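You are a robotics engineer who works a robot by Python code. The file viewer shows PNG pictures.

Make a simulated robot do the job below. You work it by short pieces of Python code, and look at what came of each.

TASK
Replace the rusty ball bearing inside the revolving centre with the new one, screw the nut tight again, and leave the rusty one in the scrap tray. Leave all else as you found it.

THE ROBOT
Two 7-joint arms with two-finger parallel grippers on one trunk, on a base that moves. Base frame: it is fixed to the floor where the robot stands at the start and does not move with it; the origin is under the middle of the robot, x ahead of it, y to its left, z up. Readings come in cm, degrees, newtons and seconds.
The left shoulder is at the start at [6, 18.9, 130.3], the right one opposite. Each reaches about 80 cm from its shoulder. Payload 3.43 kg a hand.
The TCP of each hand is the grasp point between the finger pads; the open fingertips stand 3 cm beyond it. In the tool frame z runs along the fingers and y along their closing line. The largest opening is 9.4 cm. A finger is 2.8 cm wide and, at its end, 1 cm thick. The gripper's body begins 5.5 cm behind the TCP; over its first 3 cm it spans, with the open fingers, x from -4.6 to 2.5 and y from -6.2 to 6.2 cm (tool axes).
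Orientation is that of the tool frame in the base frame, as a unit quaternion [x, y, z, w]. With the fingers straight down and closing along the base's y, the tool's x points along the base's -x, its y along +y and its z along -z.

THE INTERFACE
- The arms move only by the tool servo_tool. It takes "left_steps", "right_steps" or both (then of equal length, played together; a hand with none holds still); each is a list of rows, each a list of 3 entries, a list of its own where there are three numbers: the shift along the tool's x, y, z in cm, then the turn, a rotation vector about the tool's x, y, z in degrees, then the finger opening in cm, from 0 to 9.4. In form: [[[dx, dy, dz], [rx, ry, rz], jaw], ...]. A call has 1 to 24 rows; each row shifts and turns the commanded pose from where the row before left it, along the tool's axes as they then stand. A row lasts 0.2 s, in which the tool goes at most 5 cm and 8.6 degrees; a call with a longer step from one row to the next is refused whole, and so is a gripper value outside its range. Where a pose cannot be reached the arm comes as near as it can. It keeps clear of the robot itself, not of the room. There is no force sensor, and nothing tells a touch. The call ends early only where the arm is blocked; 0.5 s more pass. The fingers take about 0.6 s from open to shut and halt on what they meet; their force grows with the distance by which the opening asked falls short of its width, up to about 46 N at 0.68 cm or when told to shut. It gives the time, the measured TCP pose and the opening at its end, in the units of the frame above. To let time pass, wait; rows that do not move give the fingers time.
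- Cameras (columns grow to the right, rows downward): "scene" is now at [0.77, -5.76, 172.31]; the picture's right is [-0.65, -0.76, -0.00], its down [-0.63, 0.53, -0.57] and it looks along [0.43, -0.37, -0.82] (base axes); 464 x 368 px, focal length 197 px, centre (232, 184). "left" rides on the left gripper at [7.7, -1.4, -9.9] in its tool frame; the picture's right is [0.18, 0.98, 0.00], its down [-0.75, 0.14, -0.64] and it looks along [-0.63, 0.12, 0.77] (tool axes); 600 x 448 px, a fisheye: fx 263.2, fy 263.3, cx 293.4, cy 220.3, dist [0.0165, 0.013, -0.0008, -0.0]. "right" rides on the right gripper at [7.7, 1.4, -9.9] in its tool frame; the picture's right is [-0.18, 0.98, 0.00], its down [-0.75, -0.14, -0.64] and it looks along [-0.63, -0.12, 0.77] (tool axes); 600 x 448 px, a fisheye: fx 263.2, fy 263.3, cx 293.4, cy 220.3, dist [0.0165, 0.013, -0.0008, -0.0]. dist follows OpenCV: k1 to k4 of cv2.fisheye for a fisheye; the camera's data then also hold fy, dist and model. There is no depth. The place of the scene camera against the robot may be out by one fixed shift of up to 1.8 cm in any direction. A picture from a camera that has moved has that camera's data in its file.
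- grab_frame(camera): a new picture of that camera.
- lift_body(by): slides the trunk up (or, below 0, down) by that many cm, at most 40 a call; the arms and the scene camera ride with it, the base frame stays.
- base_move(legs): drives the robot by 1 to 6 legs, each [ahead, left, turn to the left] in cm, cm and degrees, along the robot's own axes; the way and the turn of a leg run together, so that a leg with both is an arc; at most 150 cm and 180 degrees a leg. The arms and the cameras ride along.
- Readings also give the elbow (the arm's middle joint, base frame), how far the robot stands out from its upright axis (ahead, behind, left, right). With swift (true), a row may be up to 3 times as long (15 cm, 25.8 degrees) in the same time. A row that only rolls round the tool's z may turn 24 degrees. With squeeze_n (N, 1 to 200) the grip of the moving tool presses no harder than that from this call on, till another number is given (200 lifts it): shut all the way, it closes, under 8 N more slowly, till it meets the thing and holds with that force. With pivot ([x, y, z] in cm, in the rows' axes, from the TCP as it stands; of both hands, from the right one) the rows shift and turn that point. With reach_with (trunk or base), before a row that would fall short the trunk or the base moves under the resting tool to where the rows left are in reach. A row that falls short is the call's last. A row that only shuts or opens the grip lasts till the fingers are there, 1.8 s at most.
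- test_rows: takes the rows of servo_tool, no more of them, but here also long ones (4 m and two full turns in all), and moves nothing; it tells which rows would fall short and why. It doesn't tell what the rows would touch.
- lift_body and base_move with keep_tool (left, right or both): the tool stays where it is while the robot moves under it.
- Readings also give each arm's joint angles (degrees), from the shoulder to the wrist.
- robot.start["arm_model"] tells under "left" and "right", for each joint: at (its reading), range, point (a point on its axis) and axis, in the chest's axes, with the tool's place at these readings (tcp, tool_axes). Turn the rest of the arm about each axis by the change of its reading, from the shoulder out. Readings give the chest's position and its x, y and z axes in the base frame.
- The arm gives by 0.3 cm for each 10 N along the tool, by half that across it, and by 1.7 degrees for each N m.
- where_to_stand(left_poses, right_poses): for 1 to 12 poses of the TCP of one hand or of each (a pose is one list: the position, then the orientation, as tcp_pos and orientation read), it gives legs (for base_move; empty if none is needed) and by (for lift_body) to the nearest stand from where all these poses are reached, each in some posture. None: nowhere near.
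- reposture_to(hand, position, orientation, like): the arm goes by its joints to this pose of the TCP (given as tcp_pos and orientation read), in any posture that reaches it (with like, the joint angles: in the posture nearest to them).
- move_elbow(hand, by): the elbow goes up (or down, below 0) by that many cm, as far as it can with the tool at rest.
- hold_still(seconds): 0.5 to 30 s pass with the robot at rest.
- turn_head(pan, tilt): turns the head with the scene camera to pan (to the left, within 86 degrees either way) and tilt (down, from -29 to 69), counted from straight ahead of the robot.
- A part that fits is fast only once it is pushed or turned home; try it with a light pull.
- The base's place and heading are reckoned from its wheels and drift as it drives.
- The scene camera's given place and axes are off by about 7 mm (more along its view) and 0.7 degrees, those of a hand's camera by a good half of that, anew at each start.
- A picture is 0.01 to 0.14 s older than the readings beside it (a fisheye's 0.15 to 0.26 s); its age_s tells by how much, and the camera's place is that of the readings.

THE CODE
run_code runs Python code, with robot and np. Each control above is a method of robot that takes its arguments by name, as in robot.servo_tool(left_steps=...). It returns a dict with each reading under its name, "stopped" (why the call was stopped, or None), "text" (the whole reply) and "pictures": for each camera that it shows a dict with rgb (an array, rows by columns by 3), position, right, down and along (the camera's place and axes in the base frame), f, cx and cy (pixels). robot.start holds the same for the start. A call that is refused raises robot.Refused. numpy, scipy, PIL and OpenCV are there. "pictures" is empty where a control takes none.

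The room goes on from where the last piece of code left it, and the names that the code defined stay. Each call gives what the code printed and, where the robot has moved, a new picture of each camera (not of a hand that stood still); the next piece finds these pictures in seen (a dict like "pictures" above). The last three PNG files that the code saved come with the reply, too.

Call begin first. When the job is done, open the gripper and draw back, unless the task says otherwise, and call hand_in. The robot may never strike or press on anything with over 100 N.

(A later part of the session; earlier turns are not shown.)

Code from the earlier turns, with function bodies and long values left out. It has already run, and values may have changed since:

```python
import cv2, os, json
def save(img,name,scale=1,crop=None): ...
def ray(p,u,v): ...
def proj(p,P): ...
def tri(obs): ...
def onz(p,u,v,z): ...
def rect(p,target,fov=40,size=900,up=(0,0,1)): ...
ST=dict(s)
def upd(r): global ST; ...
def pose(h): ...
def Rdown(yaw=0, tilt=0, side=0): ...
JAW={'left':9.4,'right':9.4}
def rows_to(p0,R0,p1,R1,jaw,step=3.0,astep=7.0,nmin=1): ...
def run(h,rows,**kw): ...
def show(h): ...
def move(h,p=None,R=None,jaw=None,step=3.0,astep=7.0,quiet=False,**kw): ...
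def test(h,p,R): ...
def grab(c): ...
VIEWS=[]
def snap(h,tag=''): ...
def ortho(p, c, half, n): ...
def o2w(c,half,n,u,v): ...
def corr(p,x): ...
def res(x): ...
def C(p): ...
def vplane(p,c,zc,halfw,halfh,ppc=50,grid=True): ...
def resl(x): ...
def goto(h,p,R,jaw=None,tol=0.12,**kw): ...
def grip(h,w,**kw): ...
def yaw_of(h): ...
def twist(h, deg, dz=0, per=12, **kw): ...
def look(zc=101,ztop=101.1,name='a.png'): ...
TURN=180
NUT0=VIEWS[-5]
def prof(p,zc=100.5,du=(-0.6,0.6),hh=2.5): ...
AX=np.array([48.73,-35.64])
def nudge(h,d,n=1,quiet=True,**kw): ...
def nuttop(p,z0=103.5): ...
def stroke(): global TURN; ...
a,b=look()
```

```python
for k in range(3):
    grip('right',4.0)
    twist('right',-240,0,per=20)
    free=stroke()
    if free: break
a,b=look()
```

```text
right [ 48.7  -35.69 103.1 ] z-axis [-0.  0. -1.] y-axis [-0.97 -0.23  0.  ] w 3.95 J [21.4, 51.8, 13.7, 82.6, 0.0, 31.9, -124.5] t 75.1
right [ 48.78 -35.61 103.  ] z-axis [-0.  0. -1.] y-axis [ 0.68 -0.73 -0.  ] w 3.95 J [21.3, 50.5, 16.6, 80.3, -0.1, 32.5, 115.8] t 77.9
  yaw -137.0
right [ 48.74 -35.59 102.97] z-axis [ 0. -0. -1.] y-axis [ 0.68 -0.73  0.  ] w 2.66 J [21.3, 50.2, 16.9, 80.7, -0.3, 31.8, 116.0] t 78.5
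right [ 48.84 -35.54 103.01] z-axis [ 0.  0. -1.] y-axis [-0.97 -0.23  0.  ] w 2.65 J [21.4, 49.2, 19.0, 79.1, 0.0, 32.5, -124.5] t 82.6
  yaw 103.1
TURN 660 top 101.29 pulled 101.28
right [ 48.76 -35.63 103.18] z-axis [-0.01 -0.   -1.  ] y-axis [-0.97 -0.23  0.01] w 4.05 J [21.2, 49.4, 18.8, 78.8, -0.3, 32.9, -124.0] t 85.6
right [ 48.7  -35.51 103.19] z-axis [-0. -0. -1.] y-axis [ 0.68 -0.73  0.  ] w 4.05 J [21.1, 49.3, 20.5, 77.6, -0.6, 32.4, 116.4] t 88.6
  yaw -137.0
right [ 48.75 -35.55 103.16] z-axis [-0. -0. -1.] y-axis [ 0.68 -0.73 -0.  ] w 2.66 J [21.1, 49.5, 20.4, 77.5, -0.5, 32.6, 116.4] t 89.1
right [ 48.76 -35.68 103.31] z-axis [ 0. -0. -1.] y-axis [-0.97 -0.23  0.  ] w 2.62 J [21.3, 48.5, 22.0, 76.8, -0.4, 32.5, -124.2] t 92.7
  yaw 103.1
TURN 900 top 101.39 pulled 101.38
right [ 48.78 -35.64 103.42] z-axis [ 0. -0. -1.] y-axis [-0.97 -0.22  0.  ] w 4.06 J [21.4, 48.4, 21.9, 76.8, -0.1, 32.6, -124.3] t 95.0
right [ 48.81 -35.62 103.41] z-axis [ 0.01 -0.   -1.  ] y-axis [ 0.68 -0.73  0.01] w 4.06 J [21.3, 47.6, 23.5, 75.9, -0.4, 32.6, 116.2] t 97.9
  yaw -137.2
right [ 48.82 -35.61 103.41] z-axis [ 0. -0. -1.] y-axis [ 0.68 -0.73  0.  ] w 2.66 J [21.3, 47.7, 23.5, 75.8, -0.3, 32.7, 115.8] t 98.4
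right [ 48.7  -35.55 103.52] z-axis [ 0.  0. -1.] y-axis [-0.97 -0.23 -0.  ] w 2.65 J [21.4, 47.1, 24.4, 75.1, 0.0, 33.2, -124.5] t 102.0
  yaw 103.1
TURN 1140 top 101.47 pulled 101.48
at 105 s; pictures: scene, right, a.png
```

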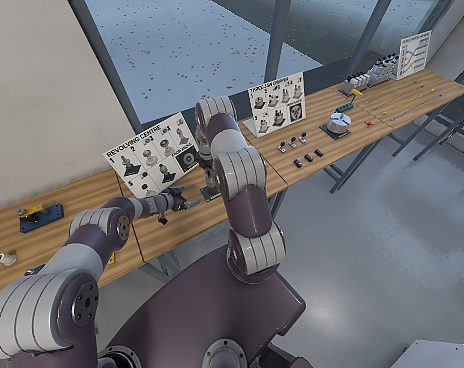

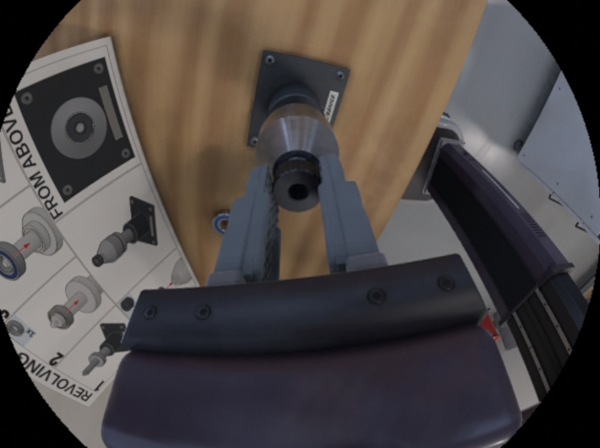

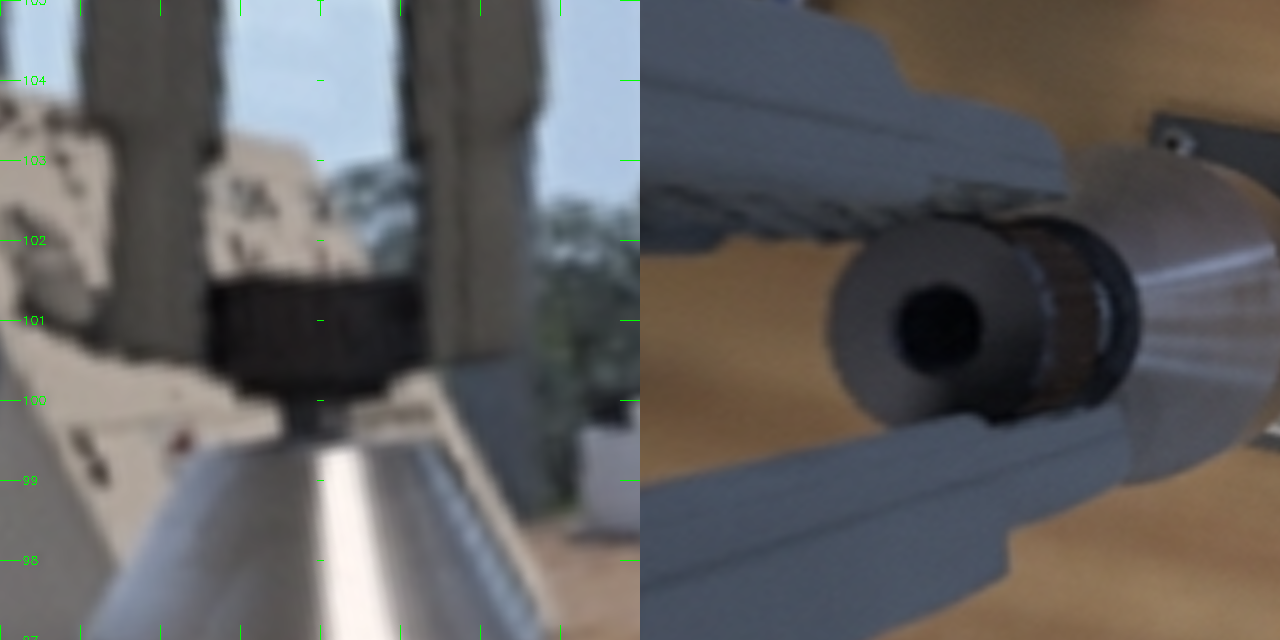

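```python
def regrip(ztarget):
    grip('right',4.0)
    ps=[pose('right')[0]]
    for _ in range(2):
        run('right',[[[0,0,0],[0,0,20],JAW['right']]]*6); ps.append(pose('right')[0])
    m=np.mean(ps,0); d=np.array([*AX,ztarget])-m; print('  corr',d)
    nudge('right',d)
for k in range(3):
    regrip(102.85+TURN/360*0.15)
    free=stroke()
    if free: break
a,b=look()
print(ST['chest position'])
```

```text
right [ 48.77 -35.62 103.52] z-axis [ 0.  0. -1.] y-axis [-0.97 -0.22  0.  ] w 4.05 J [21.2, 47.3, 24.3, 74.9, -0.2, 33.4, -123.9] t 105.6
  corr [ 0.05 -0.06 -0.2 ]
right [ 48.73 -35.62 103.36] z-axis [-0. -0. -1.] y-axis [ 0.68 -0.73  0.  ] w 2.65 J [21.3, 47.0, 25.5, 74.0, -0.4, 33.4, 116.0] t 110.3
right [ 48.78 -35.57 103.37] z-axis [ 0. -0. -1.] y-axis [-0.97 -0.23  0.  ] w 2.65 J [21.3, 46.5, 26.2, 73.7, -0.1, 33.5, -124.4] t 114.2
  yaw 103.2
TURN 1380 top 101.57 pulled 101.58
right [ 48.87 -35.72 103.41] z-axis [-0.  0. -1.] y-axis [-0.97 -0.23  0.  ] w 4.04 J [21.4, 46.6, 25.9, 73.5, 0.0, 34.0, -124.5] t 116.7
  corr [-0.03  0.05 -0.04]
right [ 48.61 -35.8  103.44] z-axis [ 0.  0. -1.] y-axis [ 0.69 -0.73  0.  ] w 2.63 J [21.4, 46.0, 26.9, 73.2, 0.0, 33.8, 115.3] t 121.1
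right [ 48.69 -35.55 103.61] z-axis [ 0.01  0.   -1.  ] y-axis [-0.97 -0.23 -0.01] w 2.63 J [21.3, 45.4, 27.4, 73.4, 0.1, 33.3, -124.6] t 124.7
  yaw 103.2
TURN 1620 top 101.64 pulled 101.84
[0.21, -0.1, 132.26]
at 128 s; pictures: scene, a.png
```

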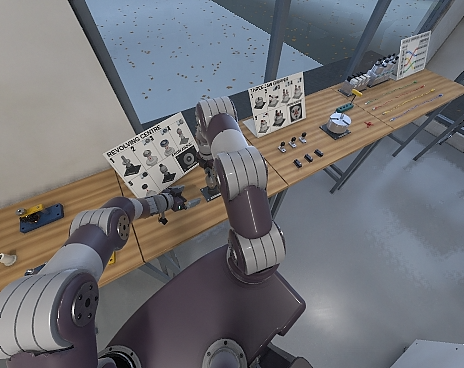

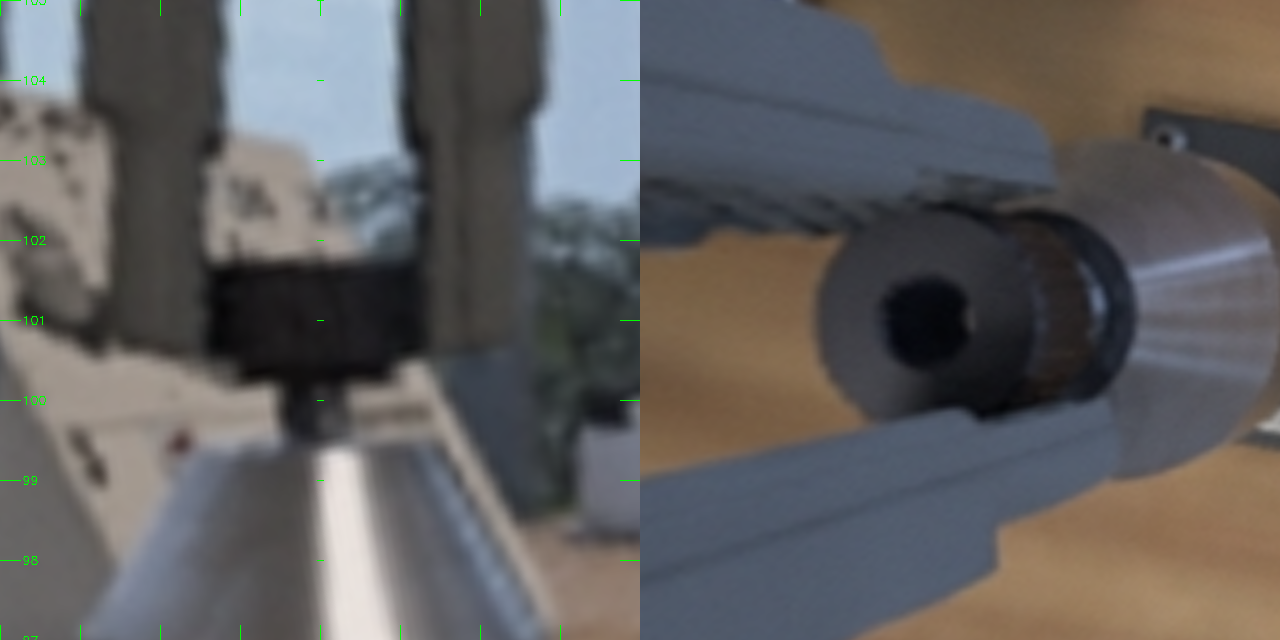

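```python
NUTFREE_L=b; NUTFREE_R=a
nudge('right',[0,0,1.0],n=4,quiet=False)
nudge('right',[0,0,2.0],n=3,quiet=False)
a,b=look(102,104.7)
```

```text
right [ 48.77 -35.72 104.48] z-axis [ 0.01 -0.   -1.  ] y-axis [-0.97 -0.22 -0.01] w 2.63 J [21.3, 44.1, 27.2, 74.0, 0.0, 34.2, -124.3] t 128.8
right [ 48.73 -35.56 106.49] z-axis [ 0. -0. -1.] y-axis [-0.97 -0.22 -0.  ] w 2.63 J [21.3, 41.5, 26.6, 75.3, 0.0, 36.2, -124.2] t 129.9
at 131 s; pictures: scene, right, a.png
```

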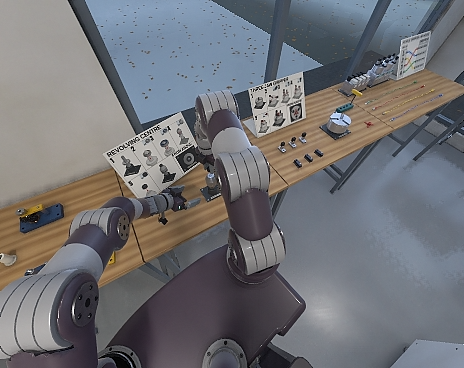

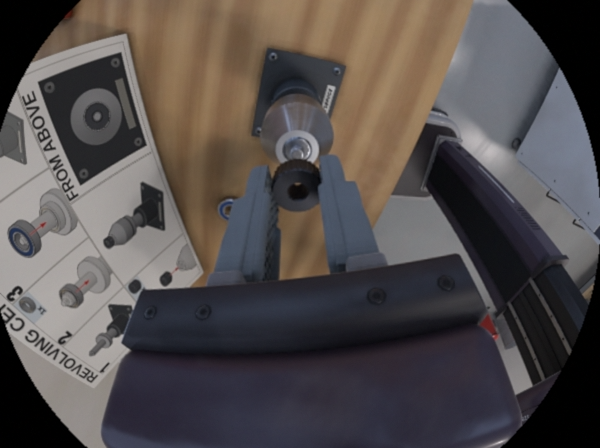

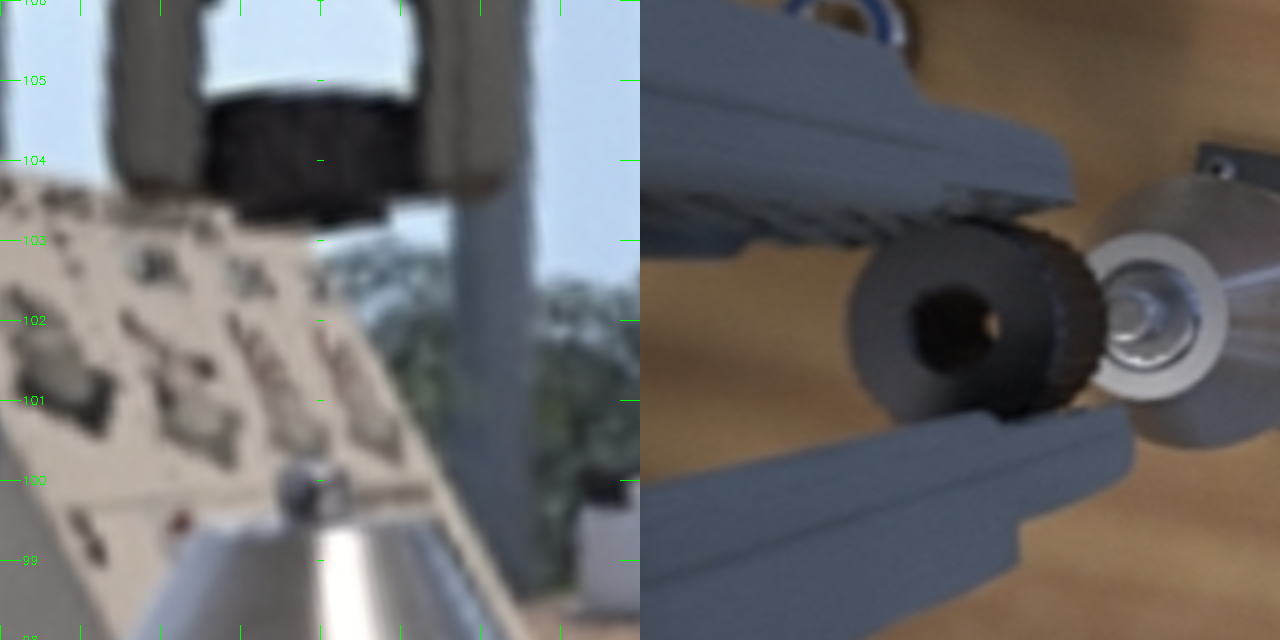

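```python
V={p['tag']:p for p in VIEWS if p['hand']=='right' and p['tag']}
im=ortho(C(V['high']),[55,-40,84.9],35,1050).copy()
for X in range(25,91,5):
    for Y in range(-75,-4,5):
        u=int(524.5-(Y+40)*15);v=int(524.5-(X-55)*15); cv2.circle(im,(u,v),2,(0,255,0),-1)
        if X%10==0 and Y%10==0: cv2.putText(im,f'{X},{Y}',(u+3,v-3),0,0.35,(0,255,0),1)
save(im,'a.png')
def hp(im):
    g=im.astype(np.float32).mean(2); return cv2.GaussianBlur(g,(0,0),2)-cv2.GaussianBlur(g,(0,0),12)
for c,t1,t2 in [([47,-49],'y0','tiltB'),([57,-46],'y60','tiltB'),([57,-46],'y-125','tiltA'),([47,-49],'high','y-125')]:
    sc=[]
    zs=np.arange(83.5,86.5,0.1)
    for z in zs:
        A=hp(ortho(C(V[t1]),[*c,z],5,120));B=hp(ortho(C(V[t2]),[*c,z],5,120)); sc.append(np.corrcoef(A.ravel(),B.ravel())[0,1])
    print(c,t1,t2,zs[np.argmax(sc)],max(sc))
```

```text
[47, -49] y0 tiltB 84.99999999999991 0.9808115288920138
[57, -46] y60 tiltB 84.99999999999991 0.9531812533221596
[57, -46] y-125 tiltA 84.69999999999993 0.9662598003456733
[47, -49] high y-125 84.79999999999993 0.5470812493705978
at 131 s; pictures: a.png
```

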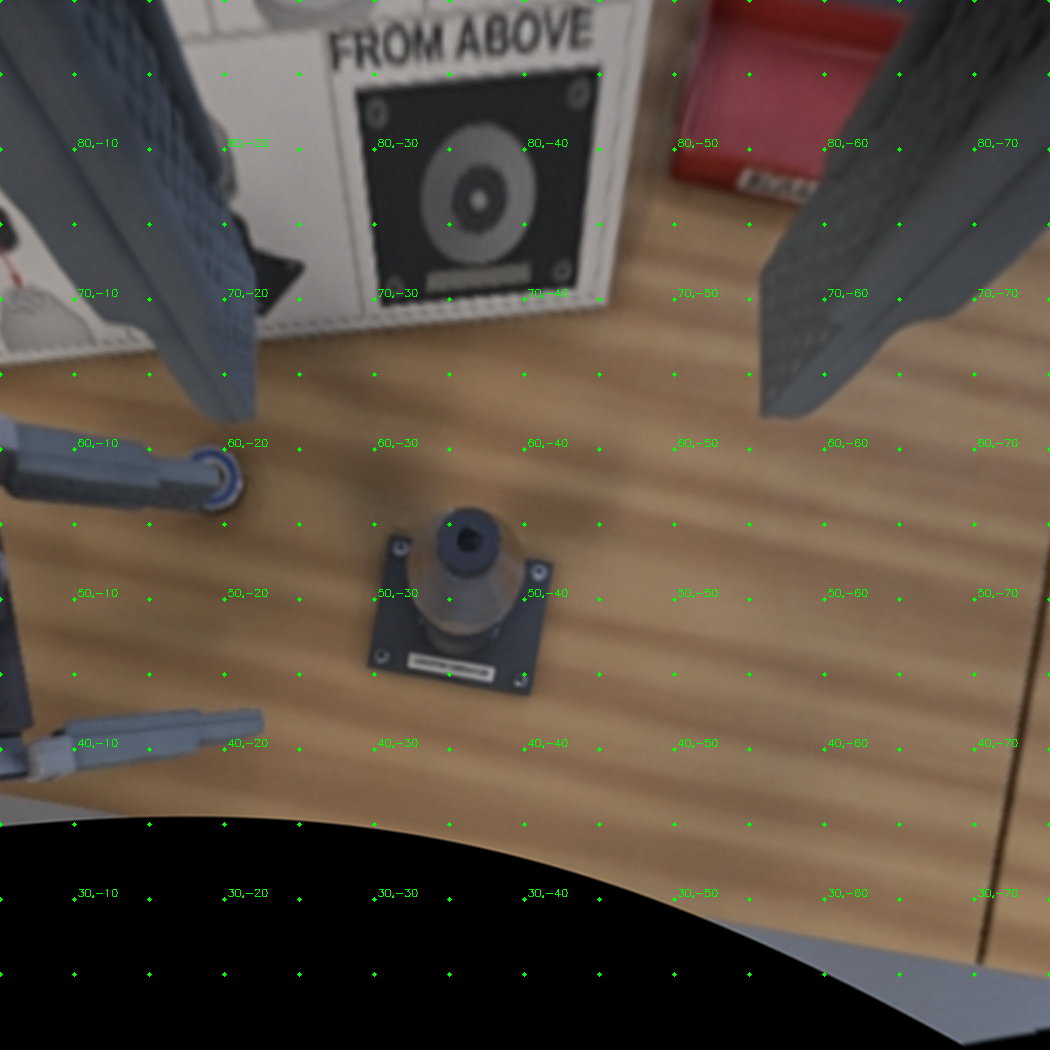

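```python
ZB=84.9
NUTP=np.array([39.5,-54.0]); CONEP=np.array([48.5,-50.5])
move('right',[*AX,108],Rdown(0,0),astep=8)
move('right',[*NUTP,106],Rdown(0,0))
goto('right',[*NUTP,89.0],Rdown(0,0),step=2)
def creep(h,d,n,thr=0.22):
    z0=np.mean([pose(h)[0][2]]); out=[]
    for i in range(n):
        nudge(h,[0,0,d]); p=pose(h)[0]; lag=p[2]-(z0+d*(i+1)); out.append((round(p[2],2),round(lag,2)))
        if abs(lag)>thr: break
    print(out); show(h); return lag
creep('right',-0.2,6)
```

```text
right [ 48.69 -35.74 108.2 ] z-axis [-0.01  0.   -1.  ] y-axis [-0.  1.  0.] w 2.63 J [21.5, 40.0, 25.8, 75.4, 0.0, 39.0, -21.8] t 133.9
right [ 39.35 -54.05 106.08] z-axis [ 0. -0. -1.] y-axis [ 0.  1. -0.] w 2.63 J [46.5, 47.3, 23.6, 68.3, -0.2, 40.6, -46.3] t 135.8
right [ 39.53 -54.07  88.93] z-axis [ 0. -0. -1.] y-axis [ 0.  1. -0.] w 2.63 J [46.3, 76.3, 21.6, 49.3, -0.2, 32.6, -46.1] t 139.4
[(np.float64(88.72), np.float64(-0.01)), (np.float64(88.43), np.float64(-0.1)), (np.float64(88.38), np.float64(0.05)), (np.float64(88.38), np.float64(0.25))]
right [ 39.6  -53.97  88.38] z-axis [ 0. -0. -1.] y-axis [ 0.  1. -0.] w 2.63 J [46.2, 77.8, 21.0, 48.2, -0.1, 32.9, -46.1] t 141.8
at 142 s; pictures: scene, right
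```

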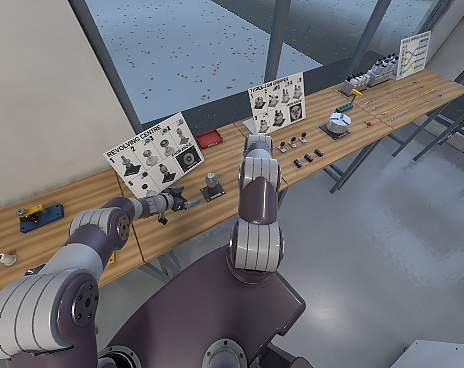

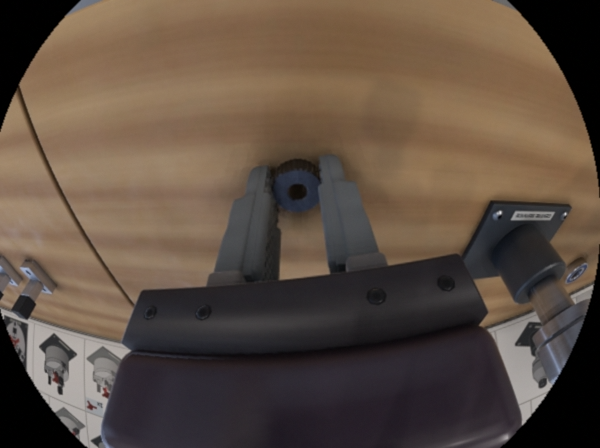

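```python
ZB=85.03
nudge('right',[0,0,0.15])
NUT_HELD=snap('right','nutheld')
grip('right',4.0)
NUT_DOWN=snap('right','nutdown')
move('right',[*NUTP,106],Rdown(0,0))
move('right',[*AX,106],Rdown(0,0),jaw=7.5)
goto('right',[*AX,106],Rdown(103,0),astep=8)
a,b=look(100,99.5)
```

```text
right [ 39.46 -53.95  88.42] z-axis [ 0. -0. -1.] y-axis [ 0.  1. -0.] w 4.01 J [46.2, 77.6, 21.3, 48.4, -0.2, 32.5, -46.1] t 143.4
right [ 39.6  -53.93 105.76] z-axis [ 0.    0.01 -1.  ] y-axis [-0.    1.    0.01] w 4.01 J [46.5, 48.1, 23.6, 67.3, 0.5, 40.9, -46.8] t 145.6
right [ 48.64 -35.71 105.94] z-axis [-0. -0. -1.] y-axis [ 0.  1. -0.] w 7.51 J [21.5, 42.5, 27.2, 74.0, -0.3, 36.4, -21.2] t 147.4
right [ 48.72 -35.64 105.95] z-axis [-0.01  0.   -1.  ] y-axis [-0.97 -0.23  0.  ] w 7.51 J [21.3, 42.5, 27.2, 73.9, -0.1, 36.6, -124.2] t 151.6
at 153 s; pictures: scene, right, a.png
```

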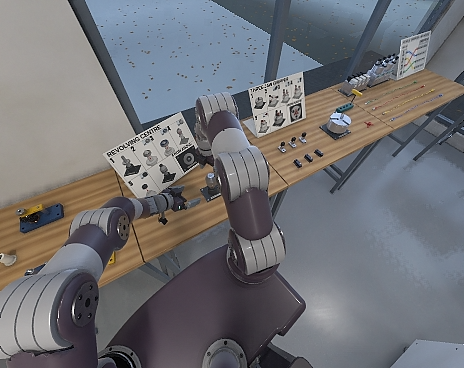

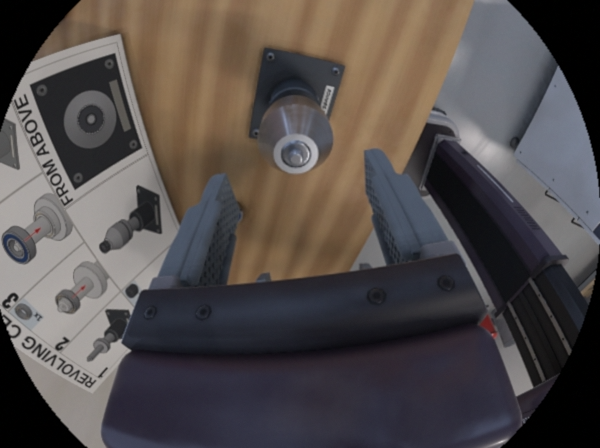

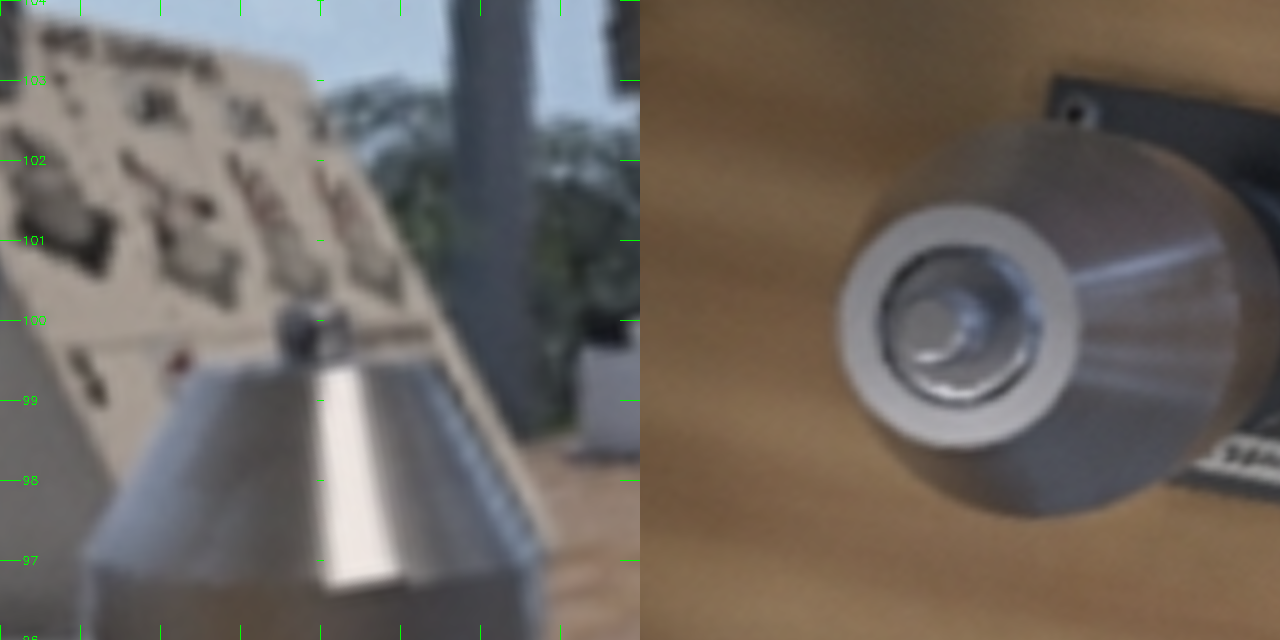

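```python
goto('right',[*AX,97.8],Rdown(103,0),step=1.5)
a,b=look(97,99.5,'a.png')
grip('right',0.0,squeeze_n=30)
a,b=look(97,99.5,'b.png')
CONE_HELD=a; CONE_SEAT_L=b; print(a['tcp'])
```

```text
right [ 48.85 -35.73  97.6 ] z-axis [ 0.  0. -1.] y-axis [-0.97 -0.22 -0.  ] w 7.51 J [21.4, 54.3, 28.7, 67.0, 0.2, 29.7, -124.4] t 155.7
right [ 48.85 -35.74  97.58] z-axis [-0.  0. -1.] y-axis [-0.97 -0.22  0.  ] w 5.65 J [21.5, 54.6, 28.5, 66.7, 0.3, 30.2, -124.7] t 157.6
[ 48.86 -35.75  97.58]
at 159 s; pictures: scene, right, a.png, b.png
```

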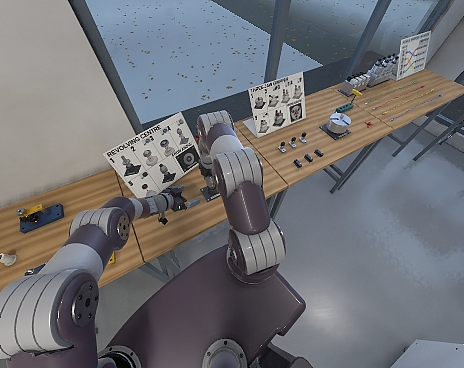

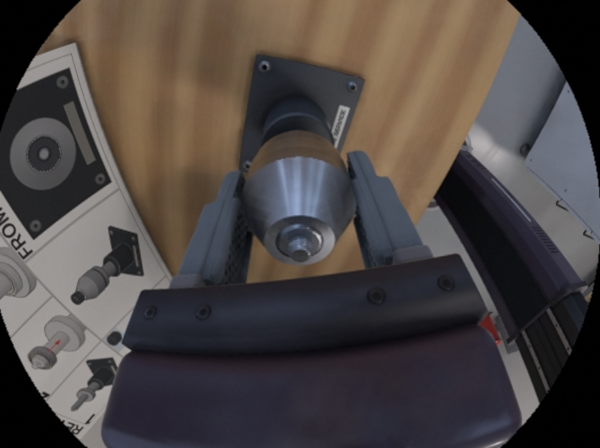

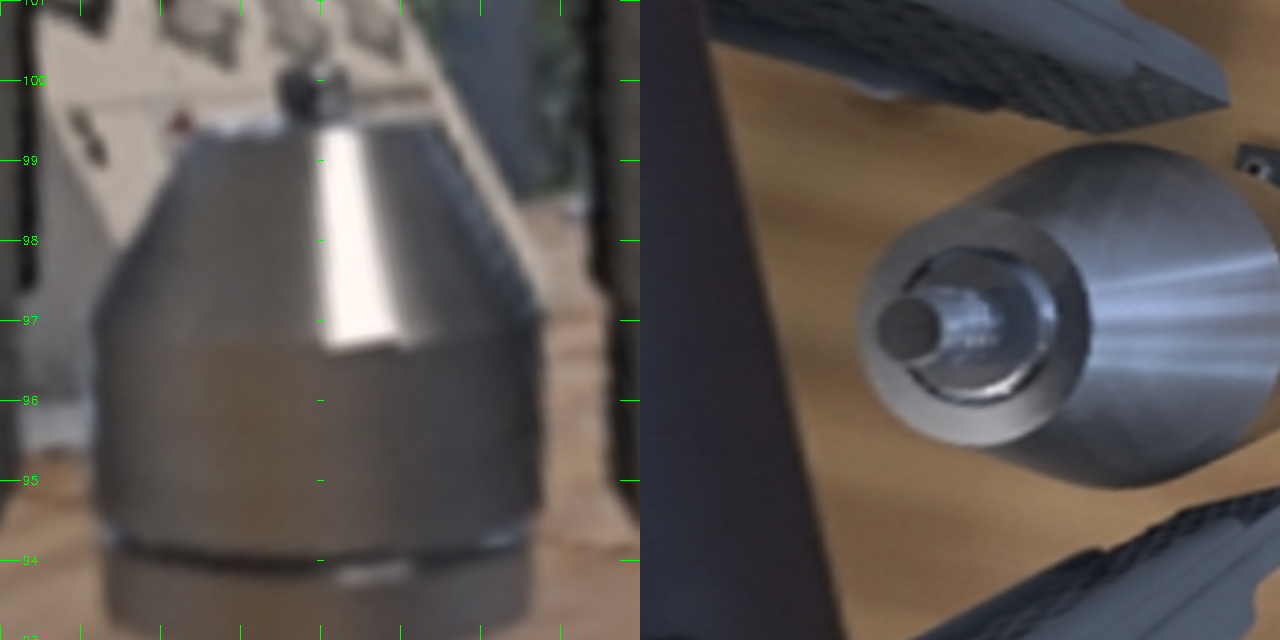

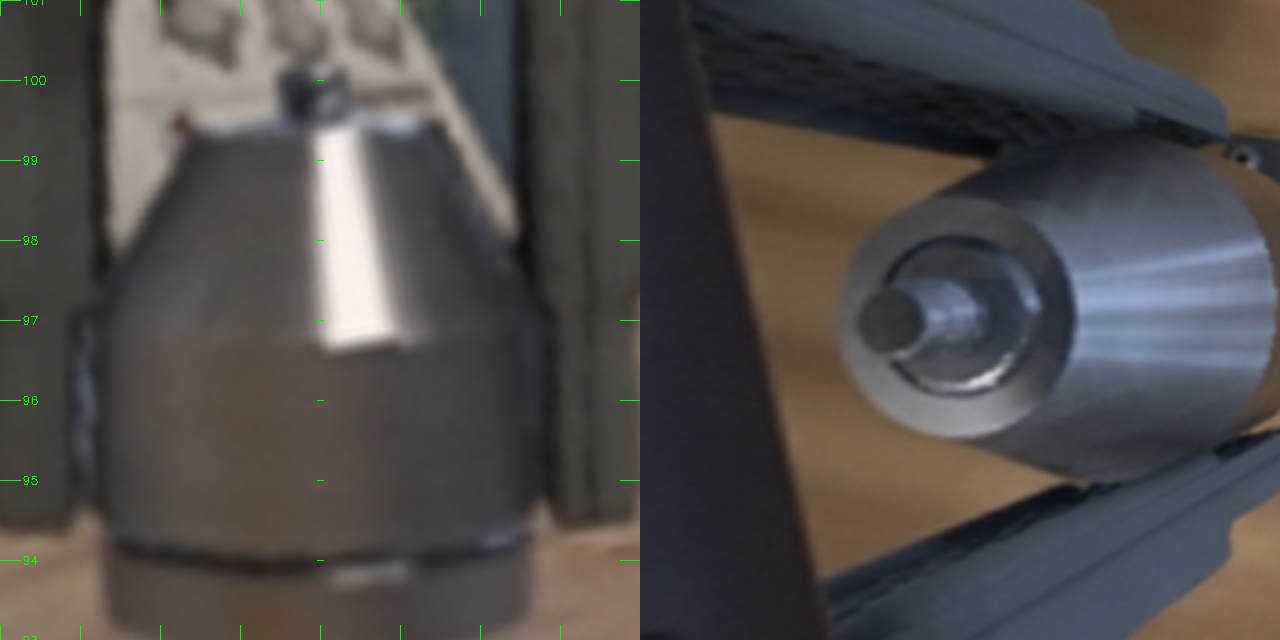

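```python
nudge('right',[0,0,0.6],n=3,quiet=False)
nudge('right',[0,0,1.0],n=4,quiet=False)
a,b=look(97,101.1,'a.png')
```

```text
right [ 48.81 -35.68  97.98] z-axis [ 0.  0. -1.] y-axis [-0.97 -0.22 -0.  ] w 5.68 J [21.4, 53.6, 28.7, 67.5, 0.2, 30.0, -124.4] t 159.4
right [ 48.79 -35.71  99.16] z-axis [ 0.  0. -1.] y-axis [-0.97 -0.22 -0.  ] w 5.68 J [21.3, 52.0, 28.6, 68.5, 0.1, 30.7, -124.3] t 160.6
at 162 s; pictures: scene, right, a.png
```

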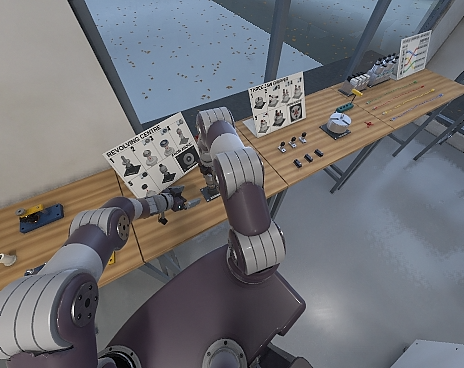

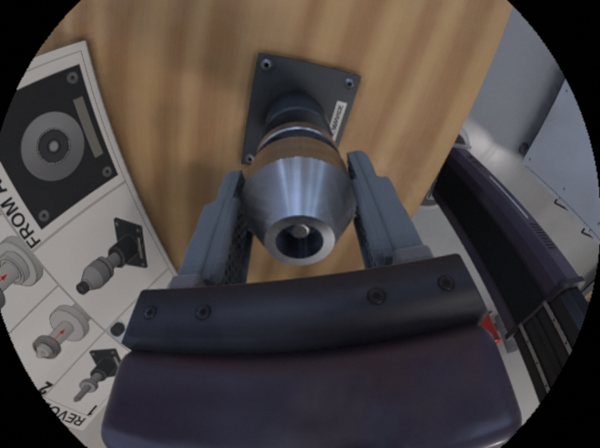

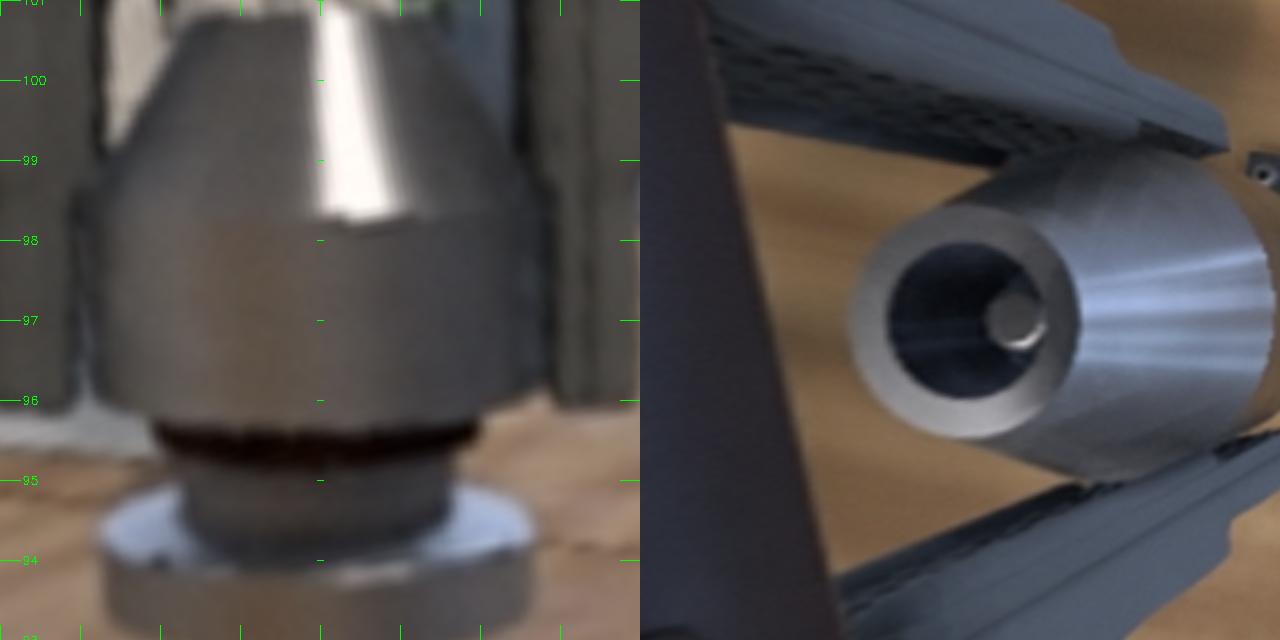

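```python
LOGC=[]
for k in range(6):
    nudge('right',[0,0,1.0],n=3,quiet=False); LOGC.append(pose('right')[0])
a=snap('right','coneup'); b=snap('left','coneup')
CONE_UP_L=b; CONE_UP_R=a
save(vplane(C(b),AX,99.5,4.5,7,80),'a.png')
```

```text
right [ 48.77 -35.78 100.15] z-axis [-0.  0. -1.] y-axis [-0.97 -0.22 -0.  ] w 5.68 J [21.3, 50.5, 28.4, 69.3, 0.1, 31.6, -124.3] t 162.5
right [ 48.93 -35.66 101.2 ] z-axis [ 0.  0. -1.] y-axis [-0.97 -0.22 -0.  ] w 5.68 J [21.4, 48.8, 28.3, 70.3, 0.2, 32.4, -124.4] t 163.4
right [ 48.76 -35.58 102.24] z-axis [ 0.  0. -1.] y-axis [-0.97 -0.22 -0.  ] w 5.68 J [21.4, 47.3, 28.3, 71.3, 0.2, 33.0, -124.4] t 164.2
right [ 48.74 -35.67 103.28] z-axis [ 0.  0. -1.] y-axis [-0.97 -0.22 -0.  ] w 5.68 J [21.4, 45.8, 28.1, 72.1, 0.2, 33.8, -124.4] t 165.6
right [ 48.68 -35.57 104.26] z-axis [ 0.  0. -1.] y-axis [-0.97 -0.22 -0.  ] w 5.68 J [21.4, 44.4, 27.9, 72.9, 0.2, 34.6, -124.4] t 166.5
right [ 48.8  -35.76 105.06] z-axis [ 0.  0. -1.] y-axis [-0.97 -0.22 -0.  ] w 5.68 J [21.4, 43.2, 27.6, 73.6, 0.2, 35.5, -124.4] t 167.4
at 168 s; pictures: scene, right, a.png
```

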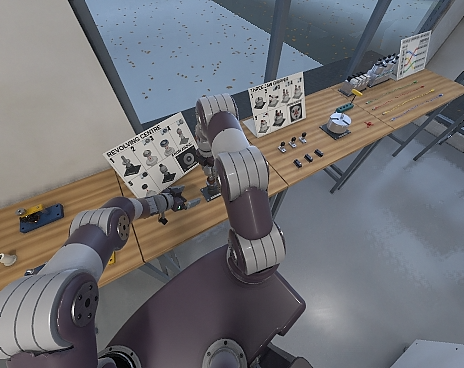

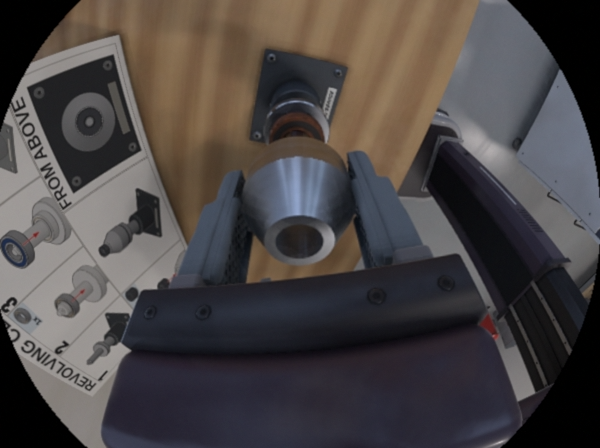

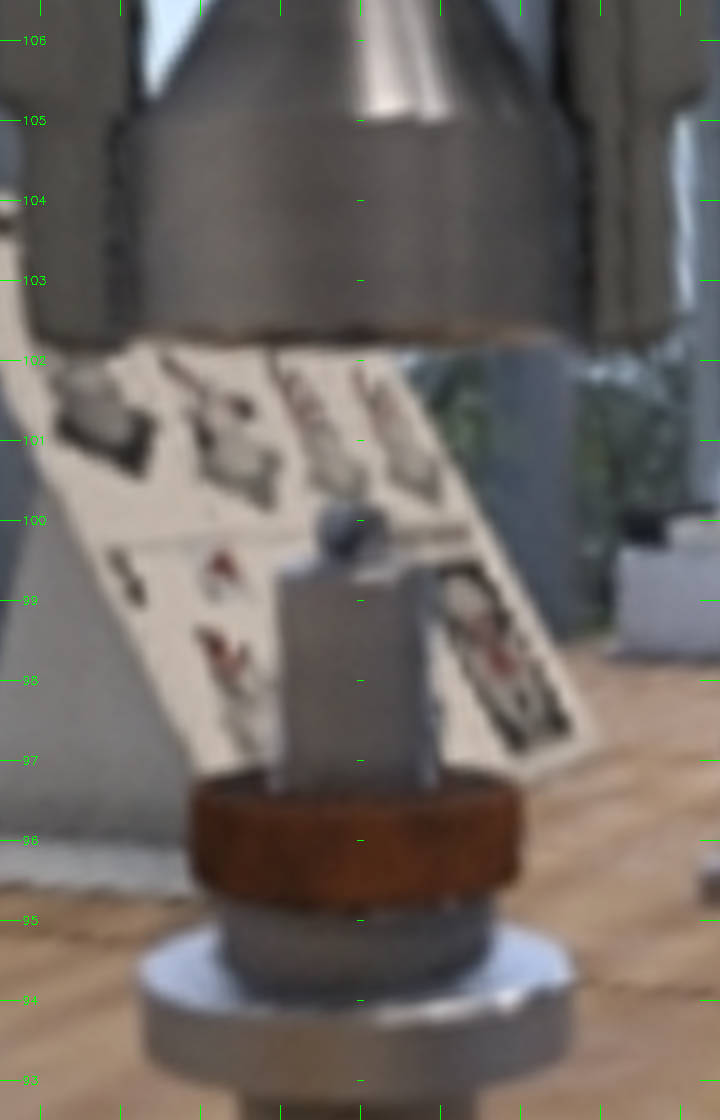

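```python
move('right',[*AX,107],Rdown(0,0),astep=8)
move('right',[*CONEP,105],Rdown(0,0))
goto('right',[*CONEP,88.9],Rdown(0,0),step=2)
creep('right',-0.2,7)
```

```text
right [ 48.79 -35.5  107.14] z-axis [-0. -0. -1.] y-axis [-0.  1. -0.] w 5.68 J [21.1, 40.6, 27.1, 74.7, -0.4, 37.7, -20.7] t 171.4
right [ 48.54 -50.53 105.05] z-axis [ 0. -0. -1.] y-axis [-0.  1. -0.] w 5.68 J [36.5, 58.7, 17.5, 55.0, -0.4, 48.5, -36.4] t 173.2
right [ 48.47 -50.5   88.99] z-axis [ 0.   -0.01 -1.  ] y-axis [ 0.    1.   -0.01] w 5.68 J [36.5, 88.7, 11.5, 34.8, -0.4, 44.5, -36.4] t 176.7
[(np.float64(88.81), np.float64(0.02)), (np.float64(88.56), np.float64(-0.03)), (np.float64(88.41), np.float64(0.02)), (np.float64(88.05), np.float64(-0.14)), (np.float64(88.07), np.float64(0.08)), (np.float64(88.06), np.float64(0.27))]
right [ 48.45 -50.5   88.06] z-axis [ 0. -0. -1.] y-axis [ 0.  1. -0.] w 5.68 J [36.5, 92.2, 9.7, 32.3, -0.2, 45.6, -36.6] t 180.0
at 180 s; pictures: scene, right
```

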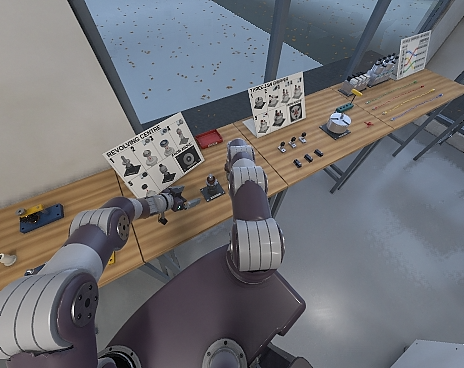

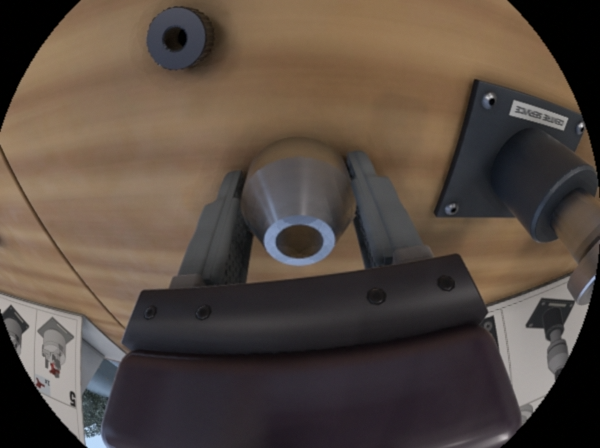

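```python
nudge('right',[0,0,0.25])
grip('right',7.2)
CONE_DOWN=snap('right','conedown')
move('right',[*CONEP,106],Rdown(0,0),step=2)
CONE_TOPVIEW=snap('right','conetop')
move('right',[*AX,106],Rdown(0,0),jaw=5.6)
S0=snap('right','spindle0')
goto('right',[*AX,106],Rdown(103,0),astep=8)
a,b=look(97,96.7)
```

```text
right [ 48.5  -50.33  88.05] z-axis [ 0. -0. -1.] y-axis [ 0.  1. -0.] w 7.24 J [36.4, 91.8, 9.9, 32.6, -0.3, 45.4, -36.4] t 180.9
right [ 48.26 -50.55 105.88] z-axis [ 0. -0. -1.] y-axis [ 0.  1. -0.] w 7.24 J [36.8, 57.2, 17.7, 55.7, -0.3, 49.1, -36.7] t 183.7
right [ 48.69 -35.75 105.98] z-axis [ 0. -0. -1.] y-axis [ 0.  1. -0.] w 5.65 J [21.2, 41.7, 28.1, 73.8, -0.6, 36.1, -20.8] t 185.8
right [ 48.81 -35.68 105.85] z-axis [ 0.  0. -1.] y-axis [-0.98 -0.22 -0.  ] w 5.65 J [21.4, 42.2, 27.9, 73.4, 0.2, 36.4, -124.3] t 190.7
at 192 s; pictures: scene, right, a.png
```

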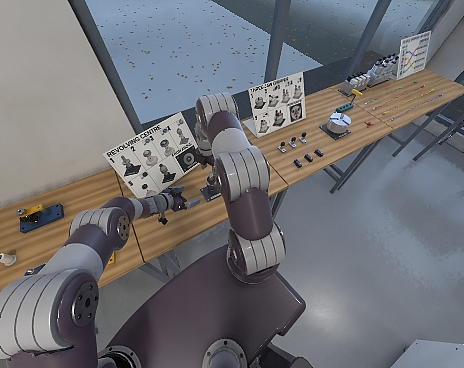

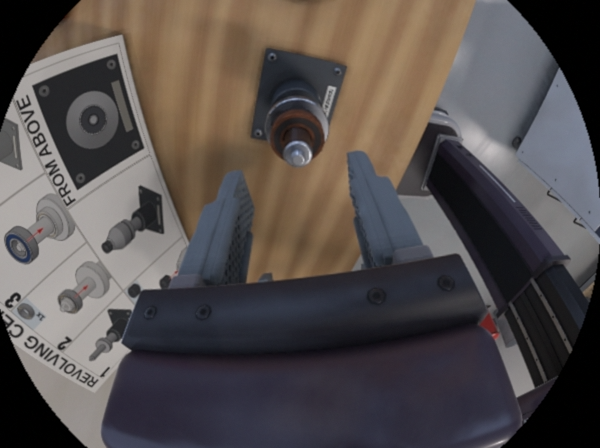

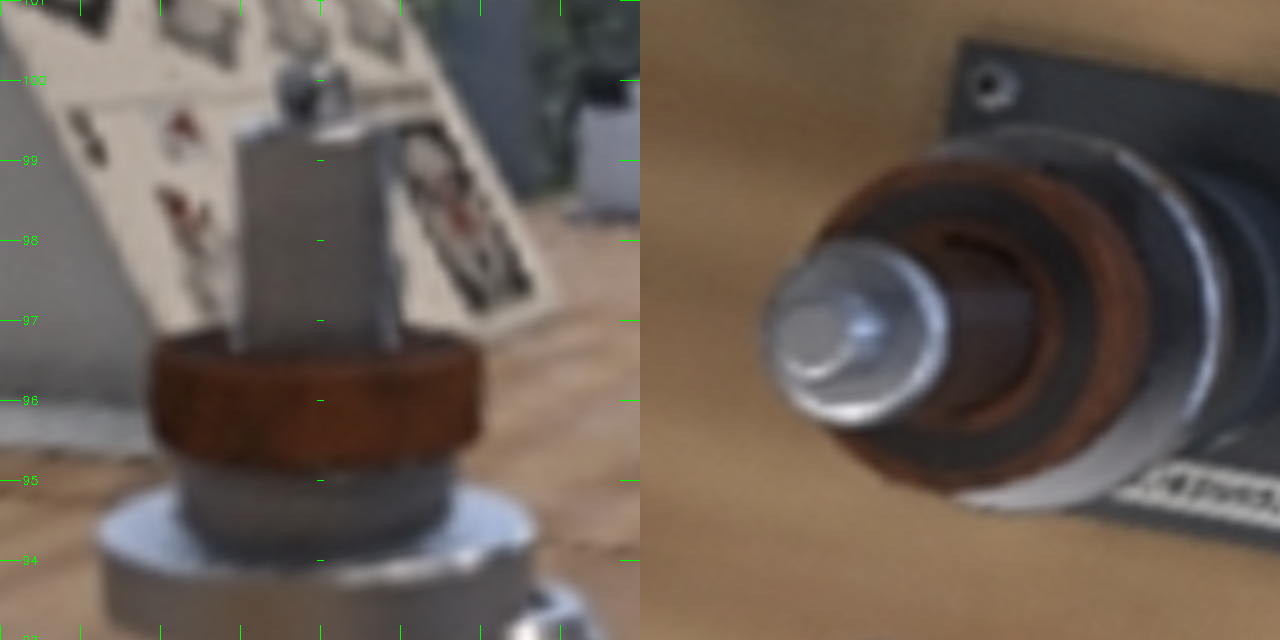

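```python
RUST_SEAT_L=b
goto('right',[*AX,98.55],Rdown(103,0),step=1.5)
a0=snap('right','rustopen')
grip('right',0.0,squeeze_n=30)
a,b=look(97,96.7,'a.png'); RUST_HELD=a; print(a['tcp'])
nudge('right',[0,0,0.6],n=3,quiet=False)
nudge('right',[0,0,1.0],n=4,quiet=False)
a,b=look(97,98.3,'b.png')
```

```text
right [ 48.7  -35.84  98.66] z-axis [-0. -0. -1.] y-axis [-0.97 -0.23  0.  ] w 5.65 J [21.4, 52.7, 29.1, 67.3, -0.4, 30.8, -124.1] t 194.2
right [ 48.69 -35.82  98.69] z-axis [-0. -0. -1.] y-axis [-0.97 -0.22  0.  ] w 4.07 J [21.4, 52.5, 29.2, 67.5, -0.5, 30.5, -124.0] t 195.8
[ 48.69 -35.82  98.69]
right [ 48.8  -35.82  99.33] z-axis [-0. -0. -1.] y-axis [-0.97 -0.23  0.  ] w 4.07 J [21.4, 51.4, 29.3, 68.2, -0.4, 30.8, -124.1] t 197.7
right [ 48.8  -35.75 100.3 ] z-axis [-0. -0. -1.] y-axis [-0.97 -0.22  0.  ] w 4.07 J [21.4, 49.9, 29.2, 69.2, -0.4, 31.5, -124.0] t 198.8
at 200 s; pictures: scene, right, a.png, b.png
```

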